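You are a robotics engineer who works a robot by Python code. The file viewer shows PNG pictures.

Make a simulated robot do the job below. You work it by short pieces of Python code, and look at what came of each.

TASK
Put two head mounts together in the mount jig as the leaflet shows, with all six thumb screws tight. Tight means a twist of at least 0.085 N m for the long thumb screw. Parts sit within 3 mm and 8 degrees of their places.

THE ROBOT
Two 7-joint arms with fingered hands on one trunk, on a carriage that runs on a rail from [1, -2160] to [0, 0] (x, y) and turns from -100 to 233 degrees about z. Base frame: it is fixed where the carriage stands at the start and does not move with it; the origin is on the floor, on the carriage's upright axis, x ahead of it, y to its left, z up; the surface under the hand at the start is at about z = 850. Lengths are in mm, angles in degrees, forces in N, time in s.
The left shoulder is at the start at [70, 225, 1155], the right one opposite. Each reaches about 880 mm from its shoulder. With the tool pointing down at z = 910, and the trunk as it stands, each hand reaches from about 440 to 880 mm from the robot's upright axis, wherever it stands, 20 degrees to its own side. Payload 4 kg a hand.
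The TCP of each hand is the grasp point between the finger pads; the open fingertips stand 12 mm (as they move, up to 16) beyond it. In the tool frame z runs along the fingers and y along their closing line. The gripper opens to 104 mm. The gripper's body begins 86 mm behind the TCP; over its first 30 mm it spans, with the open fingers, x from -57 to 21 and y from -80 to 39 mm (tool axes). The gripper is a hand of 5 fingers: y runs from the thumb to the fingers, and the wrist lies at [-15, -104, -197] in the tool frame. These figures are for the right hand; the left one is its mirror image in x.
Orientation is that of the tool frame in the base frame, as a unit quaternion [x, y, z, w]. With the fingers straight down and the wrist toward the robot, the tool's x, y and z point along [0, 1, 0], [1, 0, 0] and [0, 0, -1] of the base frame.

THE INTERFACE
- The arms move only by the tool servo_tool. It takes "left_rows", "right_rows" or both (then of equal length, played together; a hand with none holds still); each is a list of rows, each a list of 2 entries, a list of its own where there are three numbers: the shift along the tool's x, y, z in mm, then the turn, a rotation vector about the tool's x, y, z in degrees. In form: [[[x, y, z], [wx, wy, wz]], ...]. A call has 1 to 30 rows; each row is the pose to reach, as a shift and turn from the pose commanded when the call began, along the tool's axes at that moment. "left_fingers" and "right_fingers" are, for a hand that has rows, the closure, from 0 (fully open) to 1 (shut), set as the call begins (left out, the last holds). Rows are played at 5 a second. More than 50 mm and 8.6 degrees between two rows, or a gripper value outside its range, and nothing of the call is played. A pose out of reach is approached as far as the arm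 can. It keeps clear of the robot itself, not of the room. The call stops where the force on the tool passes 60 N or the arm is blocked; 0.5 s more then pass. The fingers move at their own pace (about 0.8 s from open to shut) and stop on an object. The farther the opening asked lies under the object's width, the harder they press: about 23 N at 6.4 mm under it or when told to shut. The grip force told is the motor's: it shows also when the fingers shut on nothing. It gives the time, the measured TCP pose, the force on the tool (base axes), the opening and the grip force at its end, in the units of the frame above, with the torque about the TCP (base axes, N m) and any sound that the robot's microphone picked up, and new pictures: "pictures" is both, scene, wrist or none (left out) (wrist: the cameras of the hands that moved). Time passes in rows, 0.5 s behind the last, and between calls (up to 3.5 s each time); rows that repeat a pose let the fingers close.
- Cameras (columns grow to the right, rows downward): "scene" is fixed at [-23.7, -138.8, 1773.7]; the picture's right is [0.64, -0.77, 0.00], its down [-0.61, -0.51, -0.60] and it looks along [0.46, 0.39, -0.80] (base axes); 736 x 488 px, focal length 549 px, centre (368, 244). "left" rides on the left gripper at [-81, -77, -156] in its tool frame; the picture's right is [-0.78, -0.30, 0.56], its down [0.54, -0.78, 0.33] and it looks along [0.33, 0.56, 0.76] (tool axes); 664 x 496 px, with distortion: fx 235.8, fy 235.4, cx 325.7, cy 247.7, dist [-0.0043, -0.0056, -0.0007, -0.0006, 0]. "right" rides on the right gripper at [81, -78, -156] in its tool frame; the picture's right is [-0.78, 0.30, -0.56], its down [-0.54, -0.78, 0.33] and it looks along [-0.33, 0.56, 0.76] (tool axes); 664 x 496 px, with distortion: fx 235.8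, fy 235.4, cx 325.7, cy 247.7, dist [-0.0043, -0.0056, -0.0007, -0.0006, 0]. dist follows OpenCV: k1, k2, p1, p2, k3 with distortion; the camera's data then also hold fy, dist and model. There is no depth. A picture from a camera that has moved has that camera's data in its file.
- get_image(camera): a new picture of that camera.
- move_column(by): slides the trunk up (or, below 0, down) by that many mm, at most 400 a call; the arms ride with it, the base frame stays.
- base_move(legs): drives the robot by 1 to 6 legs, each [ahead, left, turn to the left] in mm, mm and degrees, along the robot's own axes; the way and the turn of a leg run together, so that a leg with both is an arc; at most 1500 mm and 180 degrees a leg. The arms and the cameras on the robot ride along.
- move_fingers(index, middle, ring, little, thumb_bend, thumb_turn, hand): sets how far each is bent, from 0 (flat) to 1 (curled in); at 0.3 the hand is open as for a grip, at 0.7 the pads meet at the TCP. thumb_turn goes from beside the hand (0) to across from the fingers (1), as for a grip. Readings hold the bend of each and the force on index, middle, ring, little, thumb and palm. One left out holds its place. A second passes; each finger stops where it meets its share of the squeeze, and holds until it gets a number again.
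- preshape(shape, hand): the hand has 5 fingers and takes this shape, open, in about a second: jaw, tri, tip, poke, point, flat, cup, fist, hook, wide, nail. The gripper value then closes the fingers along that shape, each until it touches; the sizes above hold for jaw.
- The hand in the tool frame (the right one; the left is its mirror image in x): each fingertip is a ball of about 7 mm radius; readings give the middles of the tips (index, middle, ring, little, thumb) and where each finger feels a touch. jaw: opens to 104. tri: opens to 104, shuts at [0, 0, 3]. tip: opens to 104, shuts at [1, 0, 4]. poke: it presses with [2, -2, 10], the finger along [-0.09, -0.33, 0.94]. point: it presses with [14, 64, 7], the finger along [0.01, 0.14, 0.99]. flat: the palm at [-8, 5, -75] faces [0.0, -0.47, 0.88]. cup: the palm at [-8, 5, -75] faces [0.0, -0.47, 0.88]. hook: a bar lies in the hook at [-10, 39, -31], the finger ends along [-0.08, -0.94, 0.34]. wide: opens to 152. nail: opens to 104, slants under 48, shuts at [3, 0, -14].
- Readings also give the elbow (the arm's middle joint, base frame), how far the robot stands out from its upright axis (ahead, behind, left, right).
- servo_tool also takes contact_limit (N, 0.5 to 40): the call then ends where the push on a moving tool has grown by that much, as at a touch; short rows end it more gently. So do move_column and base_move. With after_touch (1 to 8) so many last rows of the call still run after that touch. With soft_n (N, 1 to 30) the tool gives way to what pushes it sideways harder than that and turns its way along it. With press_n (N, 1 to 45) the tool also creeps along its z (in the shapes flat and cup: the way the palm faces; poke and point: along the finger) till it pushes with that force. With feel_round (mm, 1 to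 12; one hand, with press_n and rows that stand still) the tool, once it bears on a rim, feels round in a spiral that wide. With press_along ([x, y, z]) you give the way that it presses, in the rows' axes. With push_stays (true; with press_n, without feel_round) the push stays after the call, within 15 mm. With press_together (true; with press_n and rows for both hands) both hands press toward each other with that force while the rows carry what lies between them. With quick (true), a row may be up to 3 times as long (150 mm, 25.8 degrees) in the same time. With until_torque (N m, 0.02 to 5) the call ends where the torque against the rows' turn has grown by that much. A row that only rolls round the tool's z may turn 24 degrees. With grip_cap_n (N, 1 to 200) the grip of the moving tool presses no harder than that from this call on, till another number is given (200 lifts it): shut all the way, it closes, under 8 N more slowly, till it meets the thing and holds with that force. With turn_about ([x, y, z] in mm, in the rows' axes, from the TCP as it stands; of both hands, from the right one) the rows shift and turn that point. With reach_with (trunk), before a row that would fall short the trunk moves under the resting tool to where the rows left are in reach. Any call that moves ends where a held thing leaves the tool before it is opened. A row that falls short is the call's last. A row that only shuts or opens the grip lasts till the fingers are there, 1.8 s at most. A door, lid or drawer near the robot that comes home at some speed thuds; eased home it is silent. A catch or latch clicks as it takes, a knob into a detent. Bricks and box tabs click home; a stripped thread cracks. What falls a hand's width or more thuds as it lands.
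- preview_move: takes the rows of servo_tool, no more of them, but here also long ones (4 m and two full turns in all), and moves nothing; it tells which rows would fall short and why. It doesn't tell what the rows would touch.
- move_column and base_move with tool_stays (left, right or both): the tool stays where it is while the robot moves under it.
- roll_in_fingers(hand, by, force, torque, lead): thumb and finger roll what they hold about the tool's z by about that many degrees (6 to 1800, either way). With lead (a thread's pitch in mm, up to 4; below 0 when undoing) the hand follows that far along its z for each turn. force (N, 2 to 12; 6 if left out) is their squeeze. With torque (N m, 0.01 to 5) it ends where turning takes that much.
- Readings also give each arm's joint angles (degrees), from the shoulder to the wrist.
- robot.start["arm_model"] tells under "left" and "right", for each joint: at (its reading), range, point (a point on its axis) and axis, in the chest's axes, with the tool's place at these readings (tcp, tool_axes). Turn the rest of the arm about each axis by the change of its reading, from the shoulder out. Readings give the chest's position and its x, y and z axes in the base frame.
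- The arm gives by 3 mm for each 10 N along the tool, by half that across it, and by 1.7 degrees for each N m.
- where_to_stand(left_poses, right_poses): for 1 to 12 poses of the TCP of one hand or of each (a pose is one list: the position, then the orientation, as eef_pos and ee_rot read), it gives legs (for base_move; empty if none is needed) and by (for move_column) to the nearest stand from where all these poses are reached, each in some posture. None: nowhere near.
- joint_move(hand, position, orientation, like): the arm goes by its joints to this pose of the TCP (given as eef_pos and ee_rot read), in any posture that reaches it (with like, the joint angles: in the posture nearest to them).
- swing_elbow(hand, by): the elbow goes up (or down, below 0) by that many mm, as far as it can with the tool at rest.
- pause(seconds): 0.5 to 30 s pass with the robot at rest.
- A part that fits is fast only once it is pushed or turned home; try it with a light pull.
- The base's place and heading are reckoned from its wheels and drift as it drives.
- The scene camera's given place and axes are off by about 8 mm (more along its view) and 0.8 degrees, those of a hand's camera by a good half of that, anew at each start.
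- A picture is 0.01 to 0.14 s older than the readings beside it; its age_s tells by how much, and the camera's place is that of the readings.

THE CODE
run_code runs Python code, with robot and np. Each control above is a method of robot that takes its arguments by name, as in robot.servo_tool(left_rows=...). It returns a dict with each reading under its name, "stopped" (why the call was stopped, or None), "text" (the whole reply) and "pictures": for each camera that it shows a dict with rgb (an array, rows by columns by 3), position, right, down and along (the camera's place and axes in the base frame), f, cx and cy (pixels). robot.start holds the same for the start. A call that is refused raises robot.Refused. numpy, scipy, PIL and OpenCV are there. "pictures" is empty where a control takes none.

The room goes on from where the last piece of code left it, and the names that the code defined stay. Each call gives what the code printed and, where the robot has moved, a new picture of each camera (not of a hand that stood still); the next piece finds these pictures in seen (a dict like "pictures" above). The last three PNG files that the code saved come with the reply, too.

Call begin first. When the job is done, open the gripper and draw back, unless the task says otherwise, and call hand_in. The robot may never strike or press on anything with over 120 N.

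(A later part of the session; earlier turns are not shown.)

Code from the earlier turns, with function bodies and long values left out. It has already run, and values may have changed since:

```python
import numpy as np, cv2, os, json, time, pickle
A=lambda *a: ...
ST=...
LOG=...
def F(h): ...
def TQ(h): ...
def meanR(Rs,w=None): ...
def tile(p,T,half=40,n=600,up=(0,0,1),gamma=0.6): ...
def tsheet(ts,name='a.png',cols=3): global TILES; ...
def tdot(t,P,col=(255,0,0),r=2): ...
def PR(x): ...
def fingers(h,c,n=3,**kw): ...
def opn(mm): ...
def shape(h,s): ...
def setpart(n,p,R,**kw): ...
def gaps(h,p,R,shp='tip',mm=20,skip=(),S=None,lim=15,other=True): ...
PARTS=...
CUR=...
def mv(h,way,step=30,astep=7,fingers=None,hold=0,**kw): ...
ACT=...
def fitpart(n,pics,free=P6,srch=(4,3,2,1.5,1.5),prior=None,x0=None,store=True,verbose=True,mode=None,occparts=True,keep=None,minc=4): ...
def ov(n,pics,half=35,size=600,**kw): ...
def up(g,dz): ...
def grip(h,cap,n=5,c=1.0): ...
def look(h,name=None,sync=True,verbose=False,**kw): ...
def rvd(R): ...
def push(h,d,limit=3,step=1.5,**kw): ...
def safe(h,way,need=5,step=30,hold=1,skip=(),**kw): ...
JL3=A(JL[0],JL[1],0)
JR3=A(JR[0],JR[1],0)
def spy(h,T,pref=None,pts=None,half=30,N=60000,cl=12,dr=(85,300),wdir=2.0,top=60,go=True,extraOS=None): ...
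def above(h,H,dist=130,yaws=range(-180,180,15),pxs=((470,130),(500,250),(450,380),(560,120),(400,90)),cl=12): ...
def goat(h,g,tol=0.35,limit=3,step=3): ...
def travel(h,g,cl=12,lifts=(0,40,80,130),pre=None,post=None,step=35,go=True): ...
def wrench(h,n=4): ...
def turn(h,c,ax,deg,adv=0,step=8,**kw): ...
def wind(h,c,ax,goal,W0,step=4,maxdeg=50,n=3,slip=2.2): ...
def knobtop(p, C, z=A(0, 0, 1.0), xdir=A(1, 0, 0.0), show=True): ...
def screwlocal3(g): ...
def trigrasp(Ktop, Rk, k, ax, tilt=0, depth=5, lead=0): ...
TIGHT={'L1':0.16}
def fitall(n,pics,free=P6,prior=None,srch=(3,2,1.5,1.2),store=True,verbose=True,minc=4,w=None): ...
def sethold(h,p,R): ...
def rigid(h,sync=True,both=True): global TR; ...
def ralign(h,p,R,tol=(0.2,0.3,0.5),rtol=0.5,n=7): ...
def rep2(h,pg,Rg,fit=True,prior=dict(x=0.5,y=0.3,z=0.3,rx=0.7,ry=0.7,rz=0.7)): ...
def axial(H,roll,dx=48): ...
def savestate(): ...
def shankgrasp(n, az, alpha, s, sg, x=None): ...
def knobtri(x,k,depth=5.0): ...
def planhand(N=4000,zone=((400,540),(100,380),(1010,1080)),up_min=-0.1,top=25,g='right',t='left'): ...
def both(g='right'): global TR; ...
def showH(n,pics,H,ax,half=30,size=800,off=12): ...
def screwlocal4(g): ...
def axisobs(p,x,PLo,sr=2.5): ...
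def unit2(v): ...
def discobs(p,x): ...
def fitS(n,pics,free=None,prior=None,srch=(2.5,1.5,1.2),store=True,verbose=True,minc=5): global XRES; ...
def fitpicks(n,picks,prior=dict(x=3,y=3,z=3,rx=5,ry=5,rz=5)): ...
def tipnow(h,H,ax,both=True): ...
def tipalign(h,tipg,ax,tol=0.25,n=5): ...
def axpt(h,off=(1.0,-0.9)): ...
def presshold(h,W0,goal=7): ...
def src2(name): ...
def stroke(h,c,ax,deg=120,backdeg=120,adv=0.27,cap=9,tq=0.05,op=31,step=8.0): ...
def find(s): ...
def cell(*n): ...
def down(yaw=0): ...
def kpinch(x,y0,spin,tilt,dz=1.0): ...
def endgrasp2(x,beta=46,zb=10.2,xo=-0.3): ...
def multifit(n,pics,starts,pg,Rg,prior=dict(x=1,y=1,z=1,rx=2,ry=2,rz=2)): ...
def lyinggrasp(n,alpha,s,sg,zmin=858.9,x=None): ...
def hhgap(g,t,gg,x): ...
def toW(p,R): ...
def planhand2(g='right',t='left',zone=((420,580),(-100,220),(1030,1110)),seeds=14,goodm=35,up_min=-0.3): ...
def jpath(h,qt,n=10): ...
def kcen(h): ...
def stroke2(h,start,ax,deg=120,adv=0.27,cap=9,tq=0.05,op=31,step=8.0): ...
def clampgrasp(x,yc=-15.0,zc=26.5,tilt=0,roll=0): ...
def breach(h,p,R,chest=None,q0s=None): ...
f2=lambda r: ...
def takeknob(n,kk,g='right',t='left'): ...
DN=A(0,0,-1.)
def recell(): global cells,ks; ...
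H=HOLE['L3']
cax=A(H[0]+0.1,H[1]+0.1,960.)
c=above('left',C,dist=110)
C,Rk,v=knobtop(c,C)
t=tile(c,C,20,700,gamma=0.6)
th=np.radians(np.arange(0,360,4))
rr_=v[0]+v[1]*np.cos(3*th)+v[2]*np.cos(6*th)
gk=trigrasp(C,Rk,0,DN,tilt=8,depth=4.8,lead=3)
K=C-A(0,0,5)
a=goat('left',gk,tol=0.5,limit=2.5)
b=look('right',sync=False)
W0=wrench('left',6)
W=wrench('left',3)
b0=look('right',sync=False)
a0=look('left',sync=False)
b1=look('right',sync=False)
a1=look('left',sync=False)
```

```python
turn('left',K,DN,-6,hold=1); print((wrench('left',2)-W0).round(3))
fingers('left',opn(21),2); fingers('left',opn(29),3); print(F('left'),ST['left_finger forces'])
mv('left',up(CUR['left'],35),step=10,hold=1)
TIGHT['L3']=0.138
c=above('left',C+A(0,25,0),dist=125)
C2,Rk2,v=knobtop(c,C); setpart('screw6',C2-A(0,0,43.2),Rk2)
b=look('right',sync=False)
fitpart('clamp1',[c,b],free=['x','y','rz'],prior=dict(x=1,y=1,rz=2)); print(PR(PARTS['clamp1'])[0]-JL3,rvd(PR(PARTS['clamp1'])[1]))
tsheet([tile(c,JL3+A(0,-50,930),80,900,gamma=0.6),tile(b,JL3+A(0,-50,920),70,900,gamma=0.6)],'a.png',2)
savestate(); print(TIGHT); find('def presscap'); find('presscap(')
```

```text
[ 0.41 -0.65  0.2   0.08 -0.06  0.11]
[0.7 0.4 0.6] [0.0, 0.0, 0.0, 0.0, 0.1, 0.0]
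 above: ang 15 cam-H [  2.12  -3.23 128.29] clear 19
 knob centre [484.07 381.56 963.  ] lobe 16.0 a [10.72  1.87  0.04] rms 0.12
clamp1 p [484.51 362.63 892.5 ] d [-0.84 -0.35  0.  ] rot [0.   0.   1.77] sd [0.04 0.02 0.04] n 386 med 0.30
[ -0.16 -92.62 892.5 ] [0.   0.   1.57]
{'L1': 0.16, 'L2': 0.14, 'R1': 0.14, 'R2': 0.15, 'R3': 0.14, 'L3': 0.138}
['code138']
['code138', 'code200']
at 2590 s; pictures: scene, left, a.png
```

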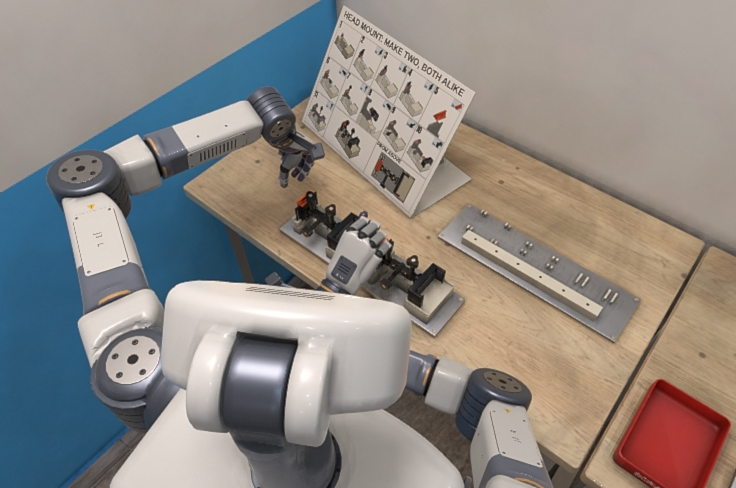

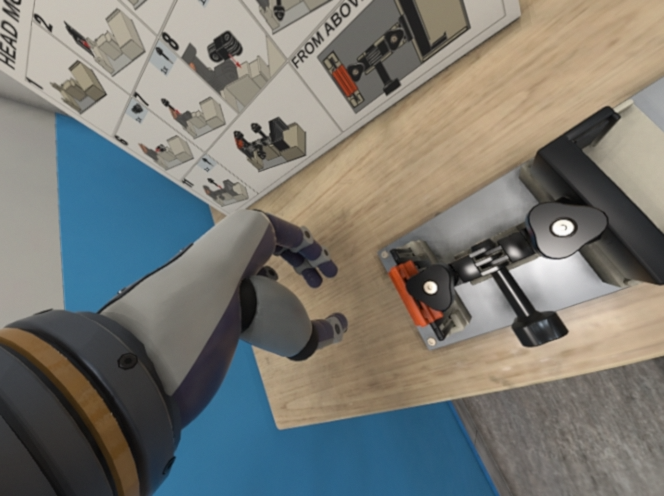

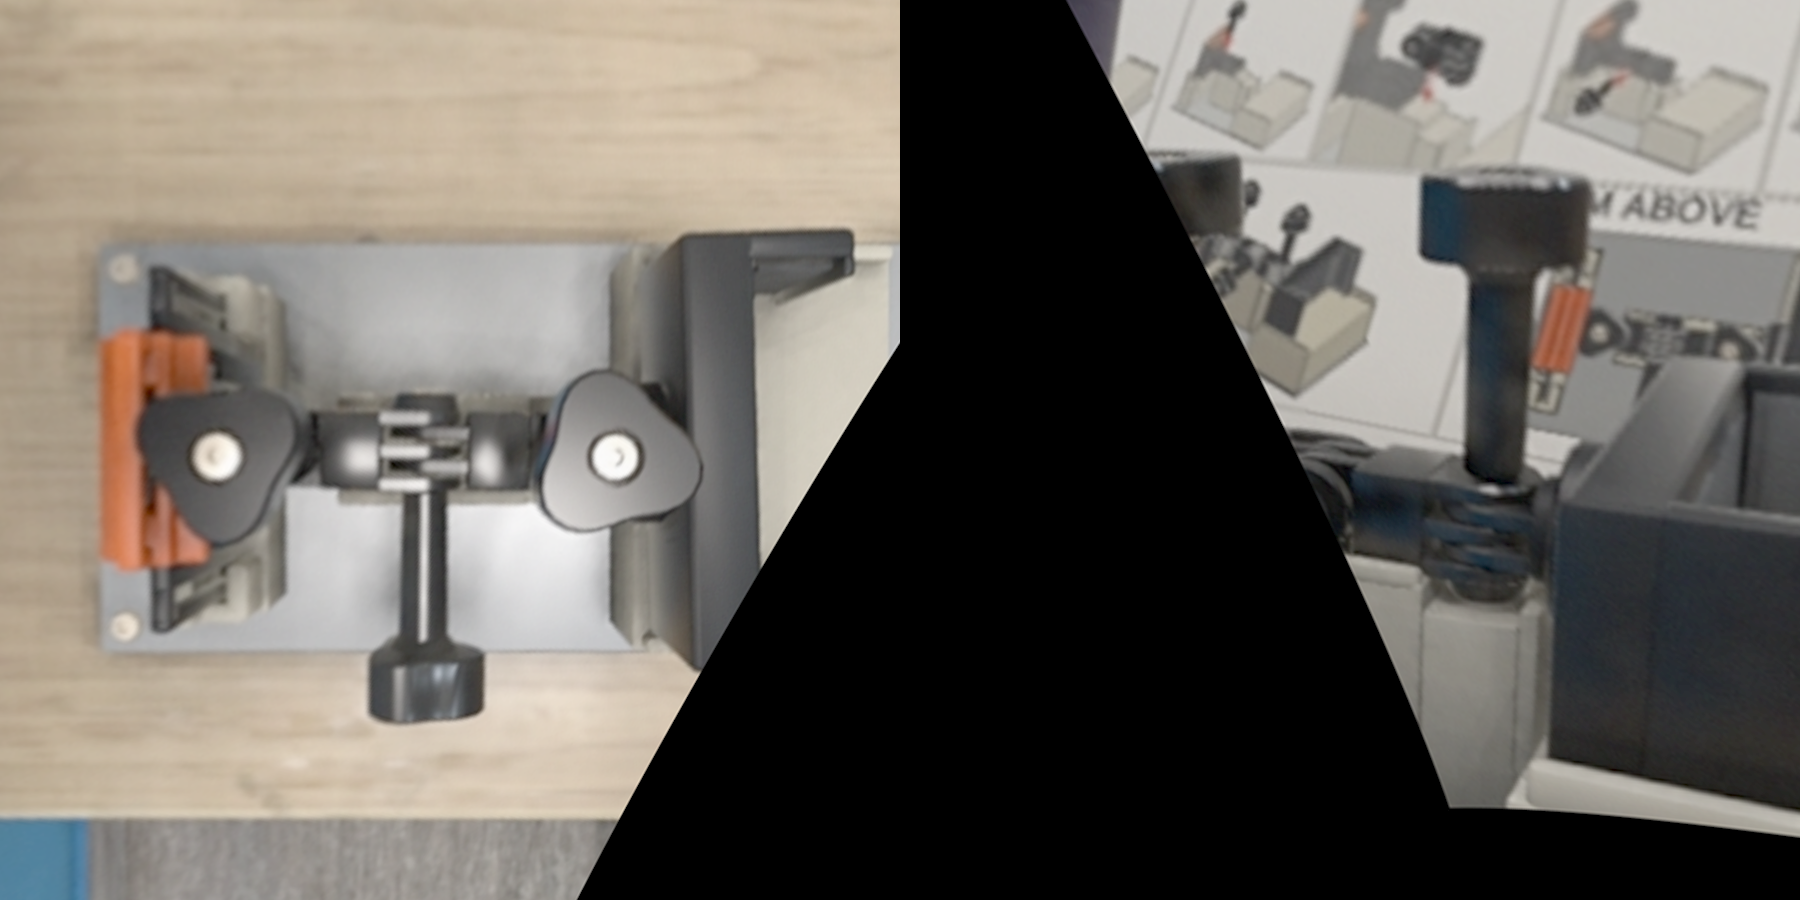

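```python
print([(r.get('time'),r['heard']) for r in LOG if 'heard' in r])
cell(137,138)
for n in ('cap1','cap2','baseA','baseB','fork1','fork2','pad1','pad2'):
    p,R=PR(PARTS[n]); J=JL3 if p[1]>350 else JR3; print(n,p-J,rvd(R))
```

```text
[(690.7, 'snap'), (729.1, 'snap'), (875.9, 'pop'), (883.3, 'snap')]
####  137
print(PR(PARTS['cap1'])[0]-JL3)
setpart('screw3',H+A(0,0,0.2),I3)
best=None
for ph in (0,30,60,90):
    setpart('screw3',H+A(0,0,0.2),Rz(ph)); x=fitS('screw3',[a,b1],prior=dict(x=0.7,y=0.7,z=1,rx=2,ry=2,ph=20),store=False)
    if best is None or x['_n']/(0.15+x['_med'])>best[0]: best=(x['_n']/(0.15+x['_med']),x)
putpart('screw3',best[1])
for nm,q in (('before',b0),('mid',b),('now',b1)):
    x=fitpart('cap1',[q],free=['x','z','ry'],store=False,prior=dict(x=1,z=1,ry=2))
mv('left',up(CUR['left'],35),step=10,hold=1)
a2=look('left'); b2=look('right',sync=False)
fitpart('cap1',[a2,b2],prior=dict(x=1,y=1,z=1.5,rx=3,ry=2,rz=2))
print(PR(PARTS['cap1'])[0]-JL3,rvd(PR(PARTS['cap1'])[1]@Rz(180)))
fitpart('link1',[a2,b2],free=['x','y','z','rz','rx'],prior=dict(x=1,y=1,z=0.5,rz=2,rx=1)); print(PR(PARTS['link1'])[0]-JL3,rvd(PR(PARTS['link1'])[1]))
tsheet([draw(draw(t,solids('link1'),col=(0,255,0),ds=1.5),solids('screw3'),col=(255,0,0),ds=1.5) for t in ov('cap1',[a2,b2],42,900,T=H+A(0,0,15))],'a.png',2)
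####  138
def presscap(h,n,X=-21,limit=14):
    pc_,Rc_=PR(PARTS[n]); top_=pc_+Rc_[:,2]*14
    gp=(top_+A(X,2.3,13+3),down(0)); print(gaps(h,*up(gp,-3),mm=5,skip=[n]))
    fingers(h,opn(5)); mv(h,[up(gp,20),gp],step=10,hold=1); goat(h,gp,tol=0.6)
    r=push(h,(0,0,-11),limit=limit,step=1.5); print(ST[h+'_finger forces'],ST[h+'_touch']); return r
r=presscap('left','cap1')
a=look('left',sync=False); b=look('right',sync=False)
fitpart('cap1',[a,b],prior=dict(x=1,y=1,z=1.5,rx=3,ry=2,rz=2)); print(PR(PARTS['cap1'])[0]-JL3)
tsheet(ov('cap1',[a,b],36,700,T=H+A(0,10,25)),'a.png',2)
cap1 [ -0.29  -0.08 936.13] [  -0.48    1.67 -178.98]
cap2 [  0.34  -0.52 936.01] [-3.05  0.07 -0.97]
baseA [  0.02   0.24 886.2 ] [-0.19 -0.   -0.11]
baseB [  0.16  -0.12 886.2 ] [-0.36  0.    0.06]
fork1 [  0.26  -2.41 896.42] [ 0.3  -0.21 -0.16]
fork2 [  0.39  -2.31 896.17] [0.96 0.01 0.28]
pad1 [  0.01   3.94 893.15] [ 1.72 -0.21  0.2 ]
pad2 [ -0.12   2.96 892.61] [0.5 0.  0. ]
at 2590 s; pictures: none, as the robot has not moved
```

```python
print(CUR['right'][0],ST['right_joint angles'])
safe('right',[(CUR['right'][0]+A(-10,-40,40),CUR['right'][1]),(A(480,120,1080),meanR([CUR['right'][1],down(50)]))],need=8,step=25); print(ST['right_joint angles'])
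pc_,Rc_=PR(PARTS['cap1']); gp=(pc_+A(-21,2.3,30),down(0))
travel('left',up(gp,45),lifts=(0,30))
shape('left','tip'); fingers('left',opn(5)); a=look('left')
x=fitpart('cap1',[a,c],free=['x','y'],prior=dict(x=1,y=1)); 
print(ST['left_fingertips'],gaps('left',*up(gp,-3),mm=5,lim=20))
tsheet(ov('cap1',[a,c],40,700),'a.png',2)
```

```text
[ 478.84  262.97 1013.65] [48.1, -9.9, -91.6, 83.8, -67.2, -102.0, 92.5]
 path {} ik 0.000 qmargin 9 forearm 37 [ 55.  18. -63. 135.  -5. -97.  55.]
[51.8, 15.6, -59.4, 134.9, -6.8, -97.8, 50.0]
 travel left lift 0 clear 23 qm 35
cap1 p [484.75 455.45 936.13] d [0.37 0.27 0.  ] rot [0. 0. 0.] sd [0.05 0.05] n 178 med 0.32
[[-1.2, 8.9, 4.5], [9.4, -4.1, -47.0], [25.1, -7.2, -55.1], [35.6, -7.7, -62.7], [0.4, -10.3, 2.5]] {'baseA': (9.7, [0, 9, 4]), 'cap1': (1.8, [0, 9, 4]), 'screw3': (1.6, [0, 17, -3]), 'pad2': (16.5, [0, 9, 4]), 'fork2': (18.5, [0, 9, 4])}
at 2598 s; pictures: scene, right, left, a.png
```

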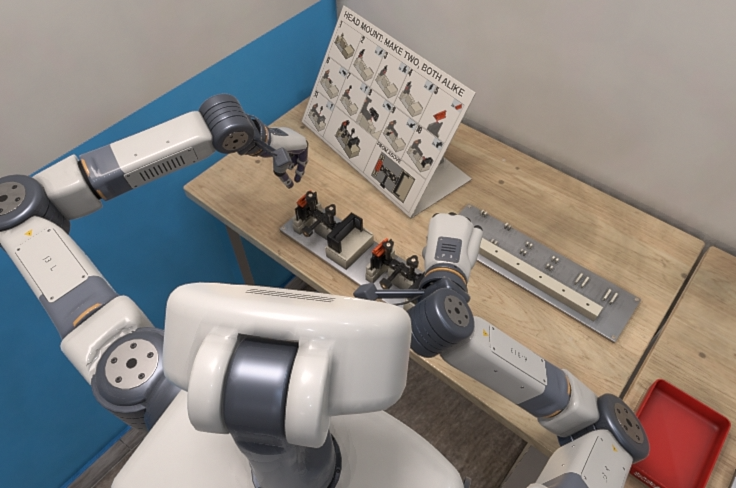

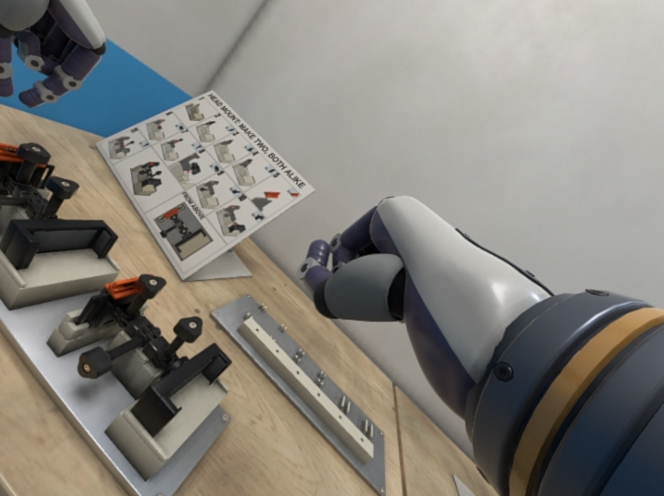

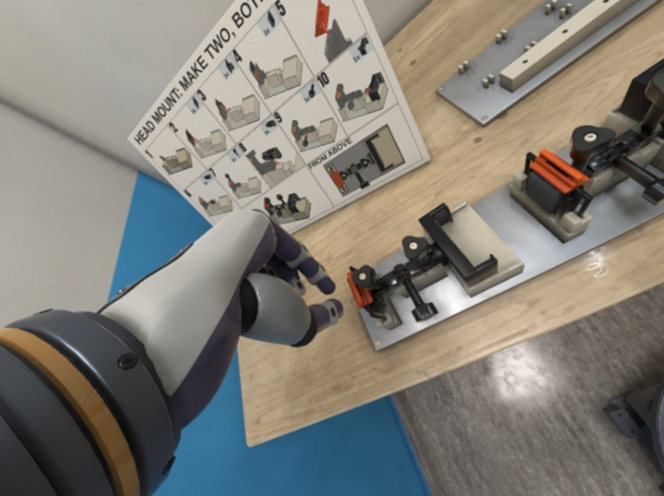

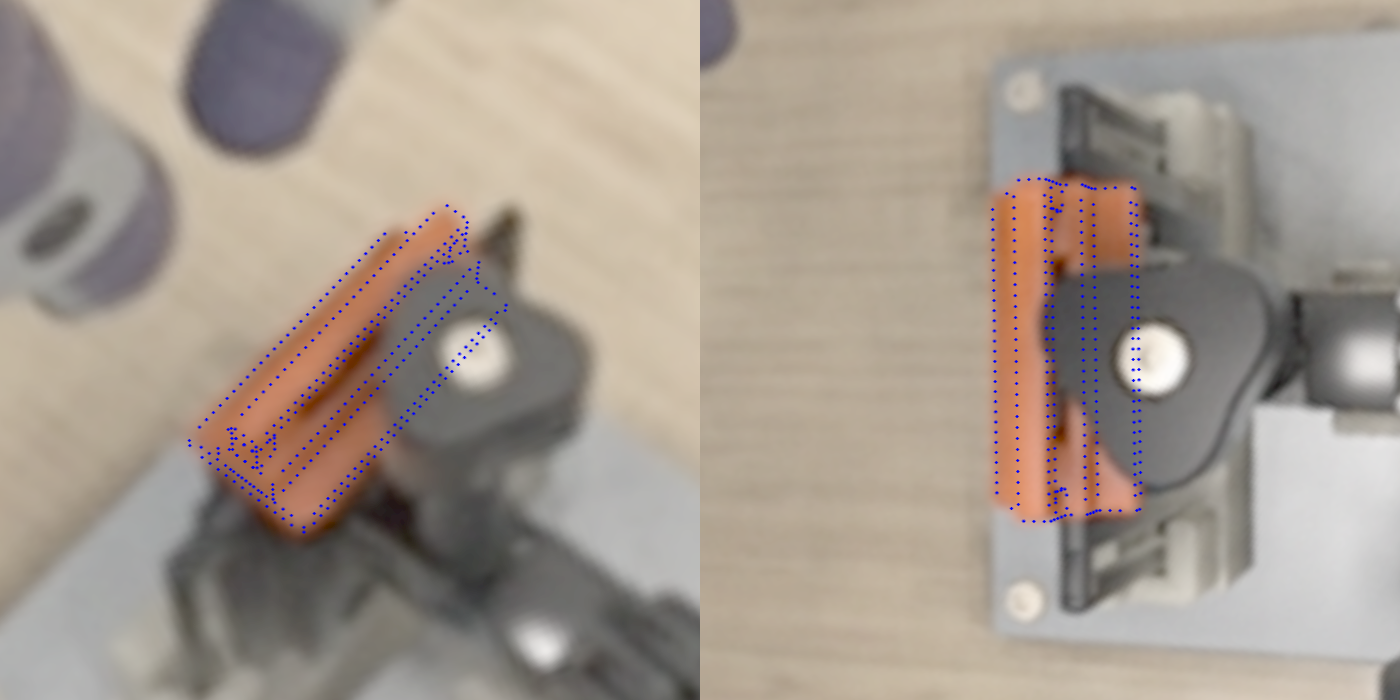

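```python
def presscap2(h,n,X=-22,Y=3.0,limit=14):
    pc_,Rc_=PR(PARTS[n]); gp=(pc_+A(X,Y,14+16),down(0)); print(gaps(h,*up(gp,-3.5),mm=5,skip=[n]))
    mv(h,[up(gp,20),gp],step=10,hold=1); goat(h,gp,tol=0.6)
    r=push(h,(0,0,-11),limit=limit,step=1.5); print(ST[h+'_finger forces'],ST[h+'_touch'],r.get('heard'))
    e=look(h,sync=False); print('tcp above cap origin',ACT[h][0]-pc_)
    mv(h,up(CUR[h],10),step=5); mv(h,up(CUR[h],30),step=15,hold=1); return r,e
r,e=presscap2('left','cap1')
a=look('left')
x=fitpart('cap1',[a],free=['x','y'],prior=dict(x=1,y=1))
tsheet(ov('cap1',[e,a],40,700),'a.png',2)
print([(r.get('time'),r['heard']) for r in LOG if 'heard' in r])
```

```text
{'baseA': (9.3, [0, 9, 4]), 'screw3': (2.5, [0, 17, -3])}
  at goal err (tool axes) [-0.44  0.59  0.23] rot [-0.21 -0.13  0.15] F [-0.3  0.4  0.4]
 push moved [ 2.97 -0.47 -3.16] F [ 0.   0.4 11.5] T [-0.03 -0.09  0.03] stop None open 5.2
[10.7, 0.0, 0.0, 0.0, 0.0, 0.0] [[-3.8, 9.8, 11.7], None, None, None, None] None
tcp above cap origin [-20.12   1.96  25.86]
cap1 p [484.75 454.77 936.13] d [-0.   -0.68  0.  ] rot [0. 0. 0.] sd [0.13 0.09] n 81 med 0.23
[(690.7, 'snap'), (729.1, 'snap'), (875.9, 'pop'), (883.3, 'snap')]
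at 2605 s; pictures: scene, left, a.png
```

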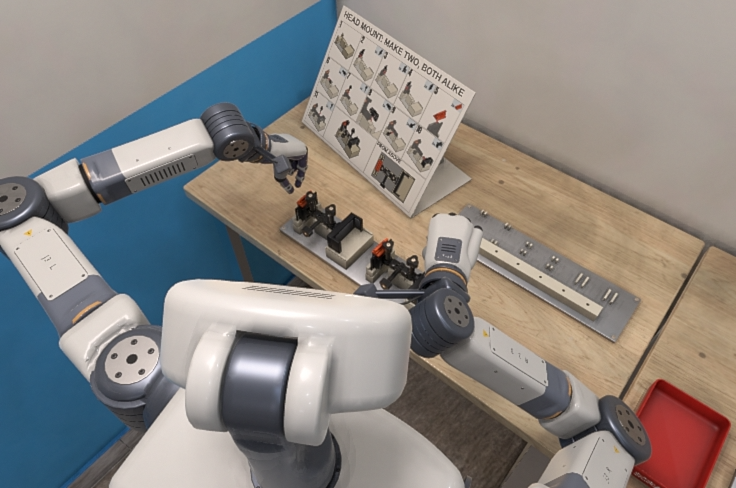

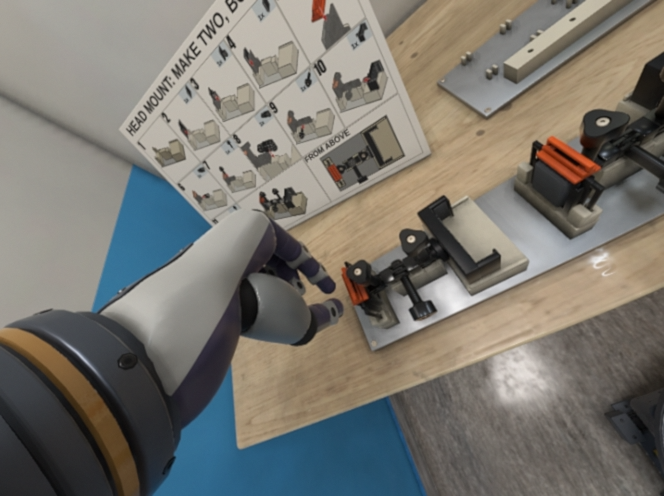

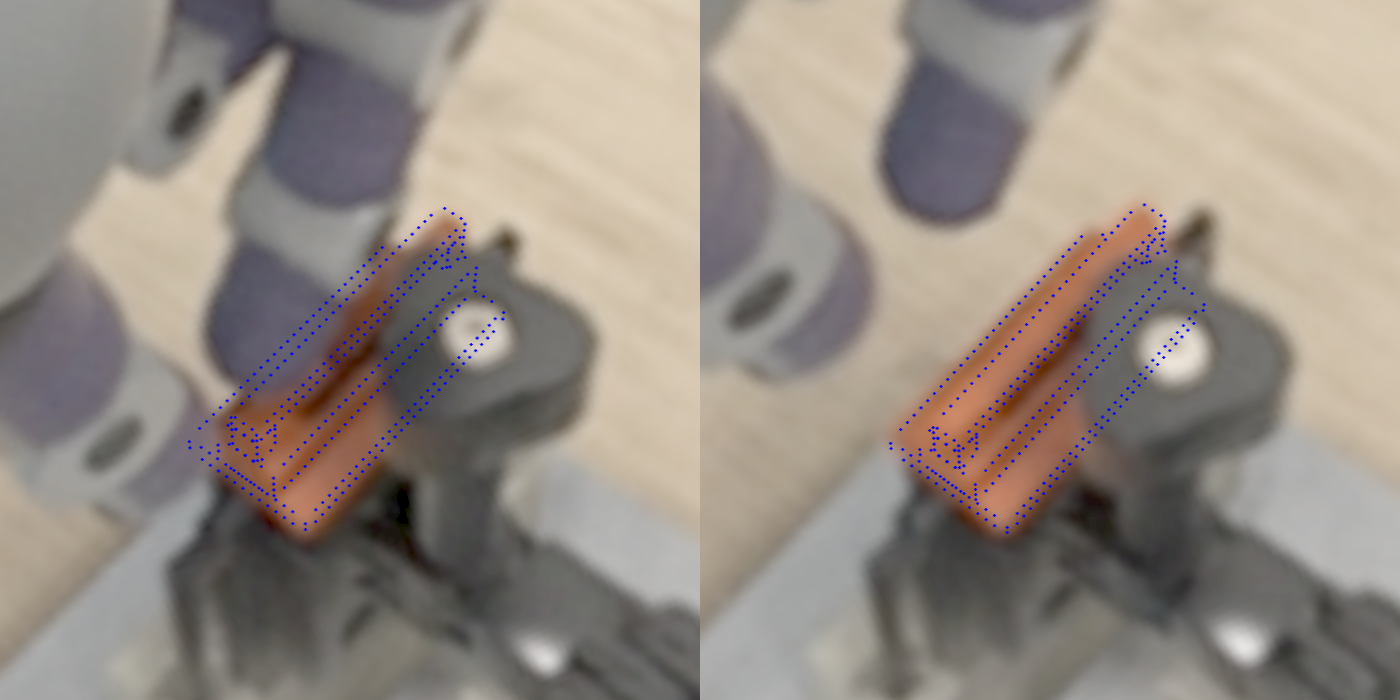

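```python
safe('right',[(A(540,-100,1080),meanR([CUR['right'][1],down(40)]))],need=8,step=25); print(ST['right_joint angles'])
pc_,Rc_=PR(PARTS['cap2']); gp=(pc_+A(-22,3,30),down(0)); print(f2(breach('left',*gp)))
travel('left',up(gp,45),lifts=(0,30)); a=look('left')
x=fitpart('cap2',[a],free=['x','y'],prior=dict(x=1,y=1))
print(ST['left_joint angles'],gaps('left',*up(gp,-3.5),mm=5,lim=20))
tsheet(ov('cap2',[a],40,700),'a.png',1)
```

```text
path {} ik 0.000 qmargin 3 forearm 22 [ 42.  56. -22. 134.  53. -80.  32.]
[42.1, 55.8, -21.6, 134.6, 52.6, -79.3, 31.7]
(19, 150)
 travel left lift 0 clear 22 qm 19
cap2 p [484.9  255.01 936.01] d [-0.45  0.22  0.  ] rot [0. 0. 0.] sd [0.13 0.09] n 88 med 0.25
[94.7, 53.6, -89.1, 124.7, 62.6, -74.1, 62.9] {'pad1': (15.4, [0, 9, 4]), 'fork1': (17.7, [0, 9, 4]), 'screw2': (0.1, [0, 14, 0]), 'baseB': (9.2, [0, 9, 4]), 'cap2': (1.5, [0, 9, 4])}
at 2610 s; pictures: scene, right, left, a.png
```

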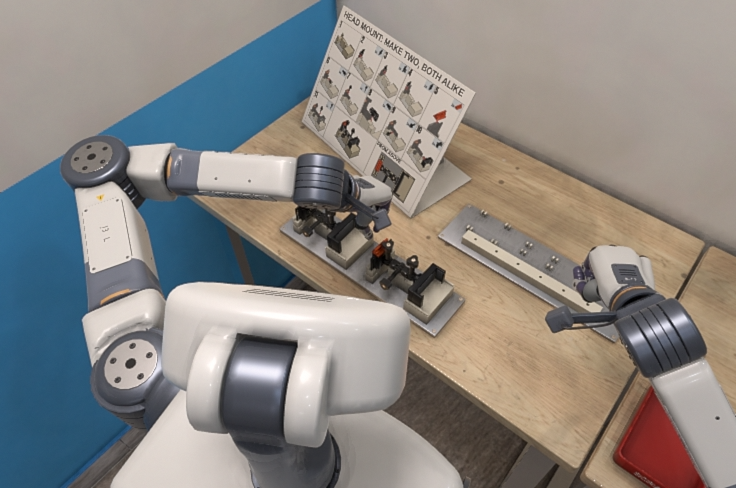

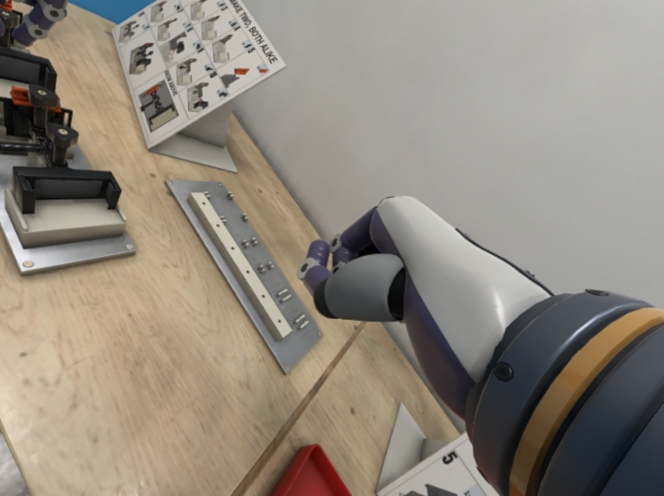

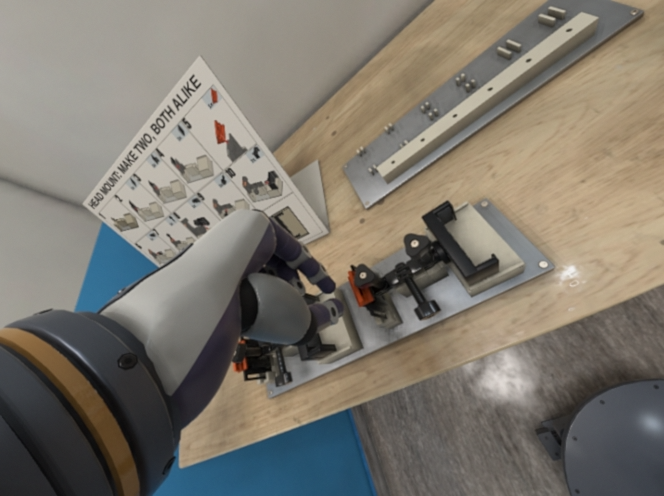

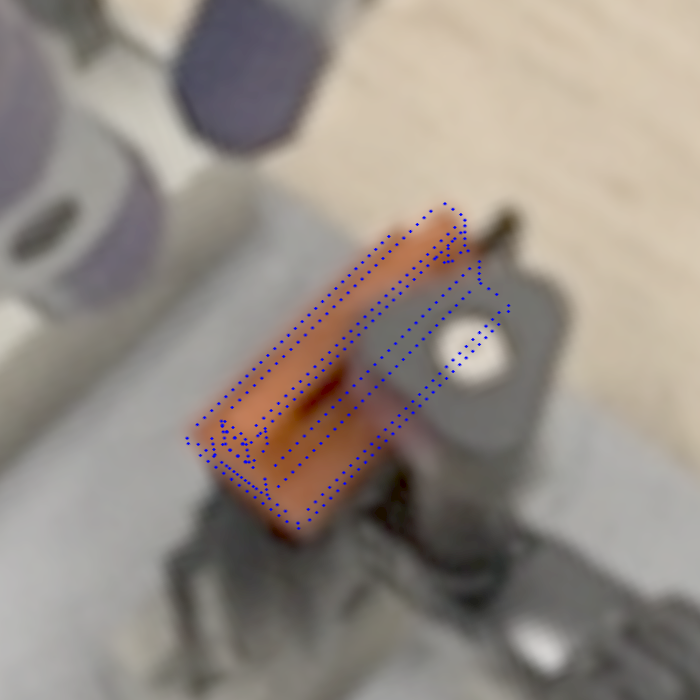

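```python
r,e=presscap2('left','cap2',X=-24,Y=4.0)
a=look('left')
x=fitpart('cap2',[a],free=['x','y'],prior=dict(x=1,y=1))
tsheet(ov('cap2',[e,a],40,700),'a.png',2)
print([(r.get('time'),r['heard']) for r in LOG if 'heard' in r])
```

```text
{'screw2': (1.6, [0, 17, -3]), 'baseB': (9.9, [0, 9, 4])}
  at goal err (tool axes) [ 0.33  0.24 -0.51] rot [-0.15 -0.23 -0.29] F [ 0.5 -1.2  0.9]
 push moved [ 3.52 -1.66 -4.13] F [-0.2  0.1 10.8] T [-0.03 -0.13  0.01] stop None open 4.8
[11.2, 0.0, 0.0, 0.0, 0.0, 0.0] [[-4.5, 9.6, 12.3], None, None, None, None] None
tcp above cap origin [-23.09   3.1   26.13]
cap2 p [484.92 254.87 936.01] d [ 0.02 -0.15  0.  ] rot [0. 0. 0.] sd [0.13 0.08] n 85 med 0.20
[(690.7, 'snap'), (729.1, 'snap'), (875.9, 'pop'), (883.3, 'snap')]
at 2617 s; pictures: scene, left, a.png
```

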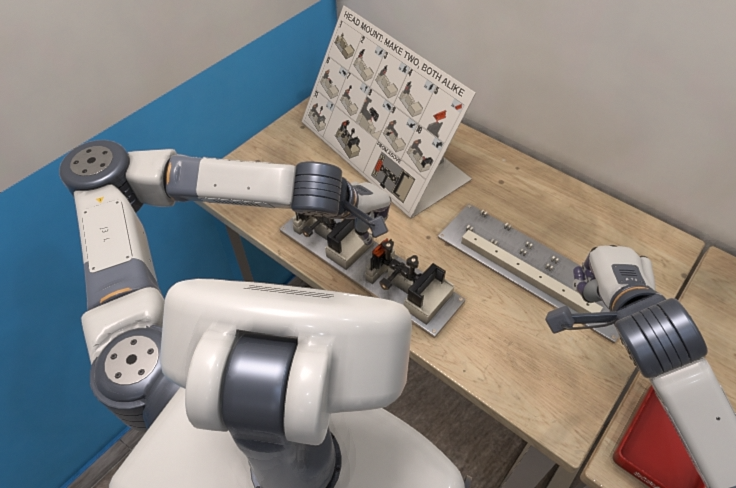

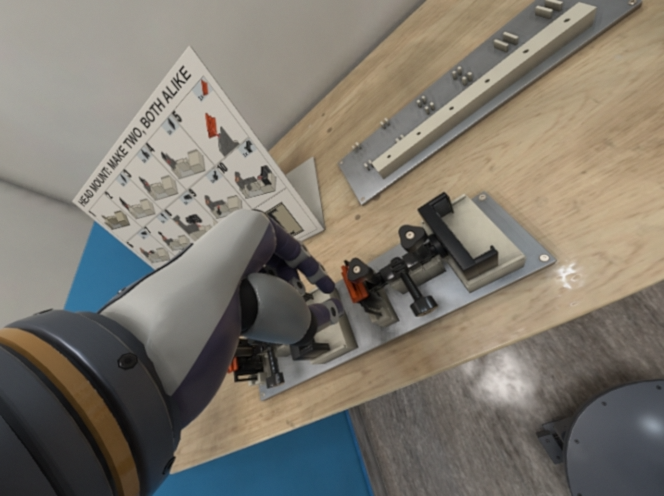

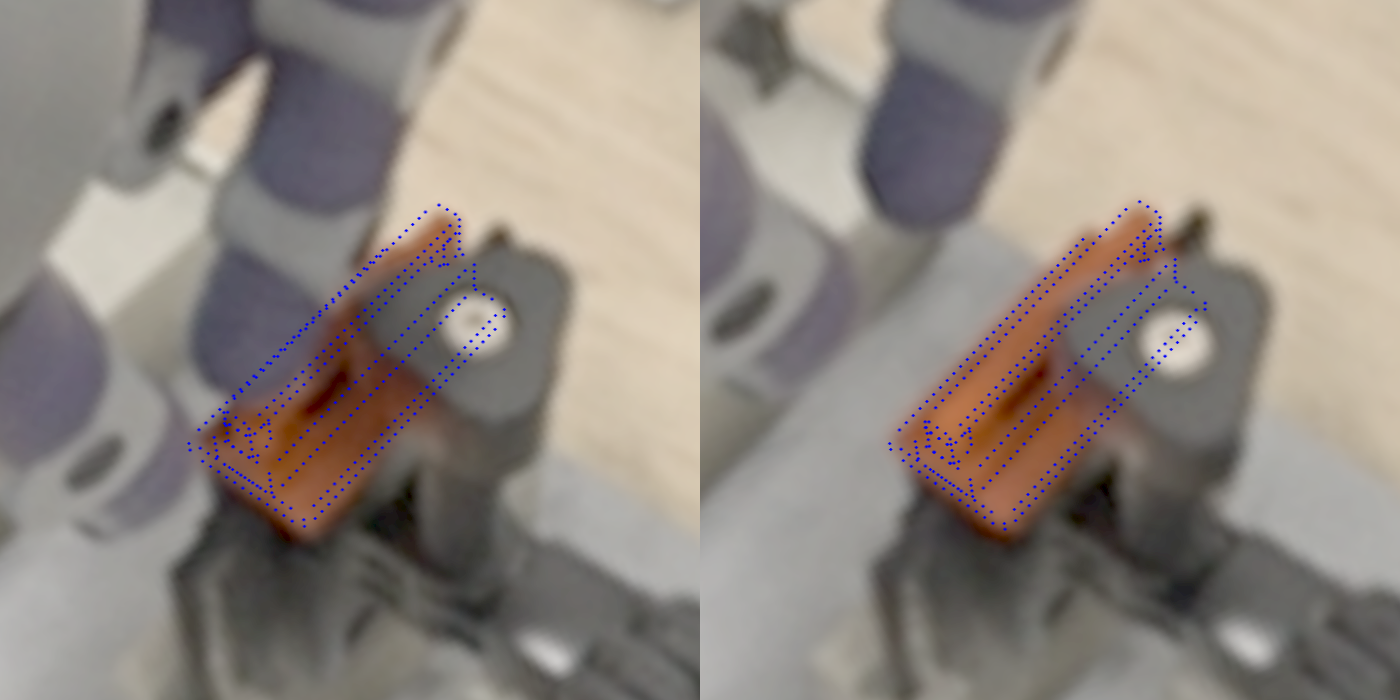

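```python
mv('left',up(CUR['left'],40),step=20,hold=1); shape('left','fist')
FIN={}
for nm,J in (('R',JR3),('L',JL3)):
    T=J+A(0,-50,915)
    FIN[nm+'s']=spy('left',T,[(-1,0.0,0.12)],pts=[T,T+A(0,45,25)],N=60000,half=75,dr=(170,300),wdir=6,cl=18)
tsheet([tile(FIN['Rs'],JR3+A(0,-50,915),80,900,gamma=0.55),tile(FIN['Ls'],JL3+A(0,-50,915),80,900,gamma=0.55)],'a.png',2)
```

```text
spy left dir [-0.98  0.04  0.18] dist 182 res 1.65 clear 20 q [  61.   64. -105.  132.  -42.  -74.   95.]
  err 0.5 nloc (37, 489) [0.07 0.07 0.06]
 spy left dir [-0.98 -0.06  0.16] dist 182 res 1.65 clear 31 q [  71.   87. -106.  122.  -53.  -50.   93.]
  err 0.6 nloc (77, 219) [0.08 0.07 0.08]
at 2624 s; pictures: scene, left, a.png
```

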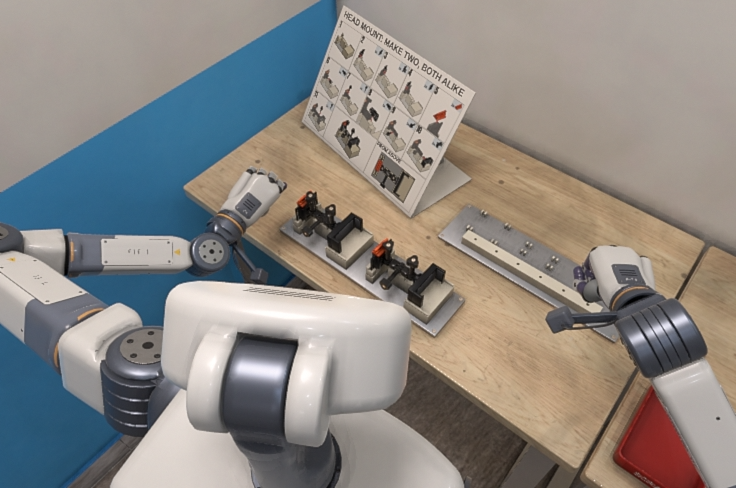

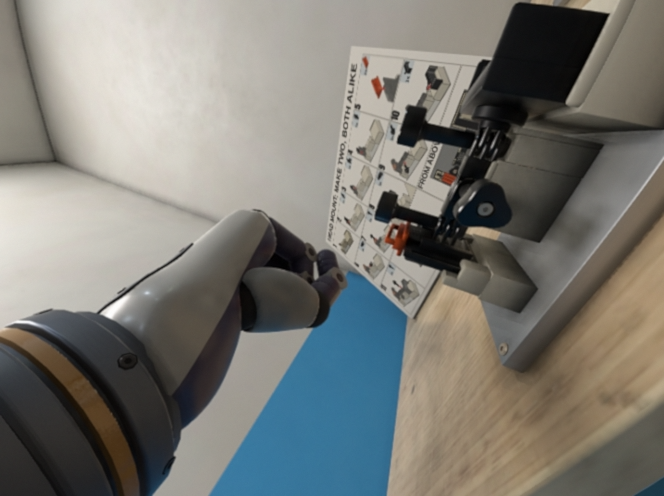

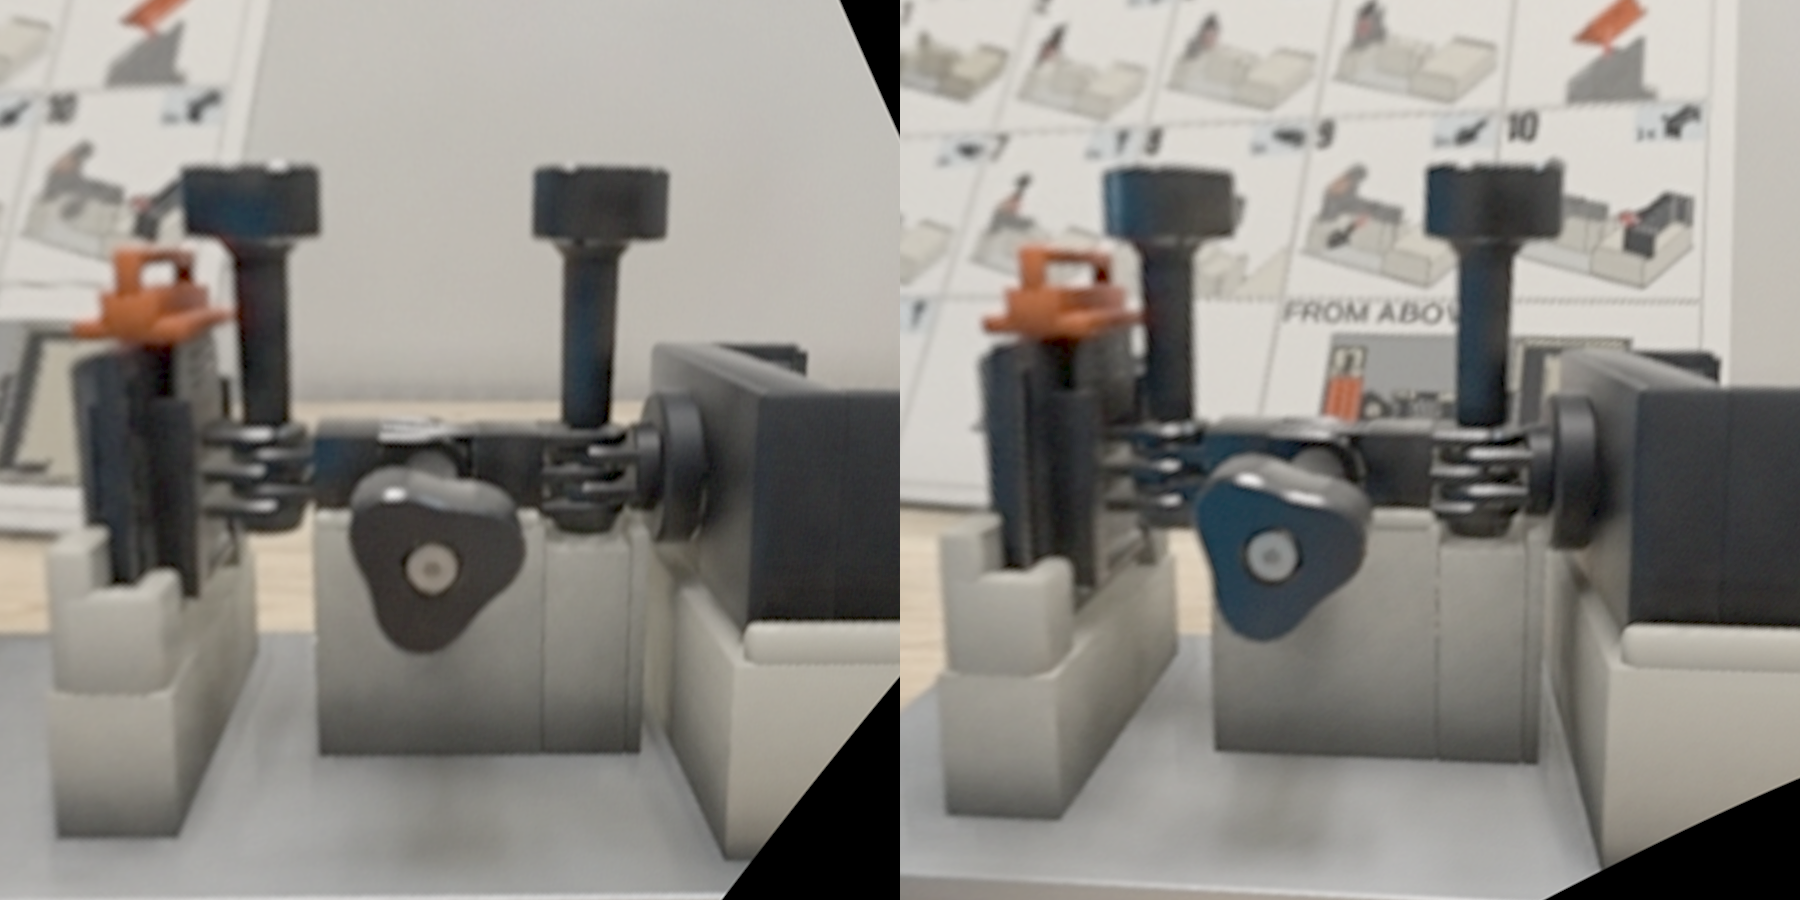

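```python
T=JL3+A(0,0,915)
FIN['Lb']=spy('left',T,[(-0.35,0.85,0.35)],pts=[T+A(0,8,0),T+A(0,6,30)],N=60000,half=55,dr=(130,260),wdir=6,cl=18)
T=JR3+A(0,0,915)
FIN['Rb']=spy('left',T,[(-0.6,0.65,0.45)],pts=[T+A(0,8,0),T+A(0,6,30)],N=60000,half=55,dr=(130,260),wdir=6,cl=18)
tsheet([tile(FIN['Rb'],JR3+A(0,-10,918),58,900,gamma=0.5),tile(FIN['Lb'],JL3+A(0,-10,918),58,900,gamma=0.5)],'a.png',2)
find('leaf'); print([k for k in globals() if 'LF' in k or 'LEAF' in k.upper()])
```

```text
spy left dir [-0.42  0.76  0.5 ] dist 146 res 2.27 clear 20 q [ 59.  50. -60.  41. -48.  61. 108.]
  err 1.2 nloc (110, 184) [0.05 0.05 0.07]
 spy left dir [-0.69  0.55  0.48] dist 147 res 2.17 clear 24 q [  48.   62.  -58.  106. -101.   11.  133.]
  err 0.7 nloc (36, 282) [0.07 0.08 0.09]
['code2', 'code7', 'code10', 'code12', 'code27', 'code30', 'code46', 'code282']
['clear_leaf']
at 2630 s; pictures: scene, left, a.png
```

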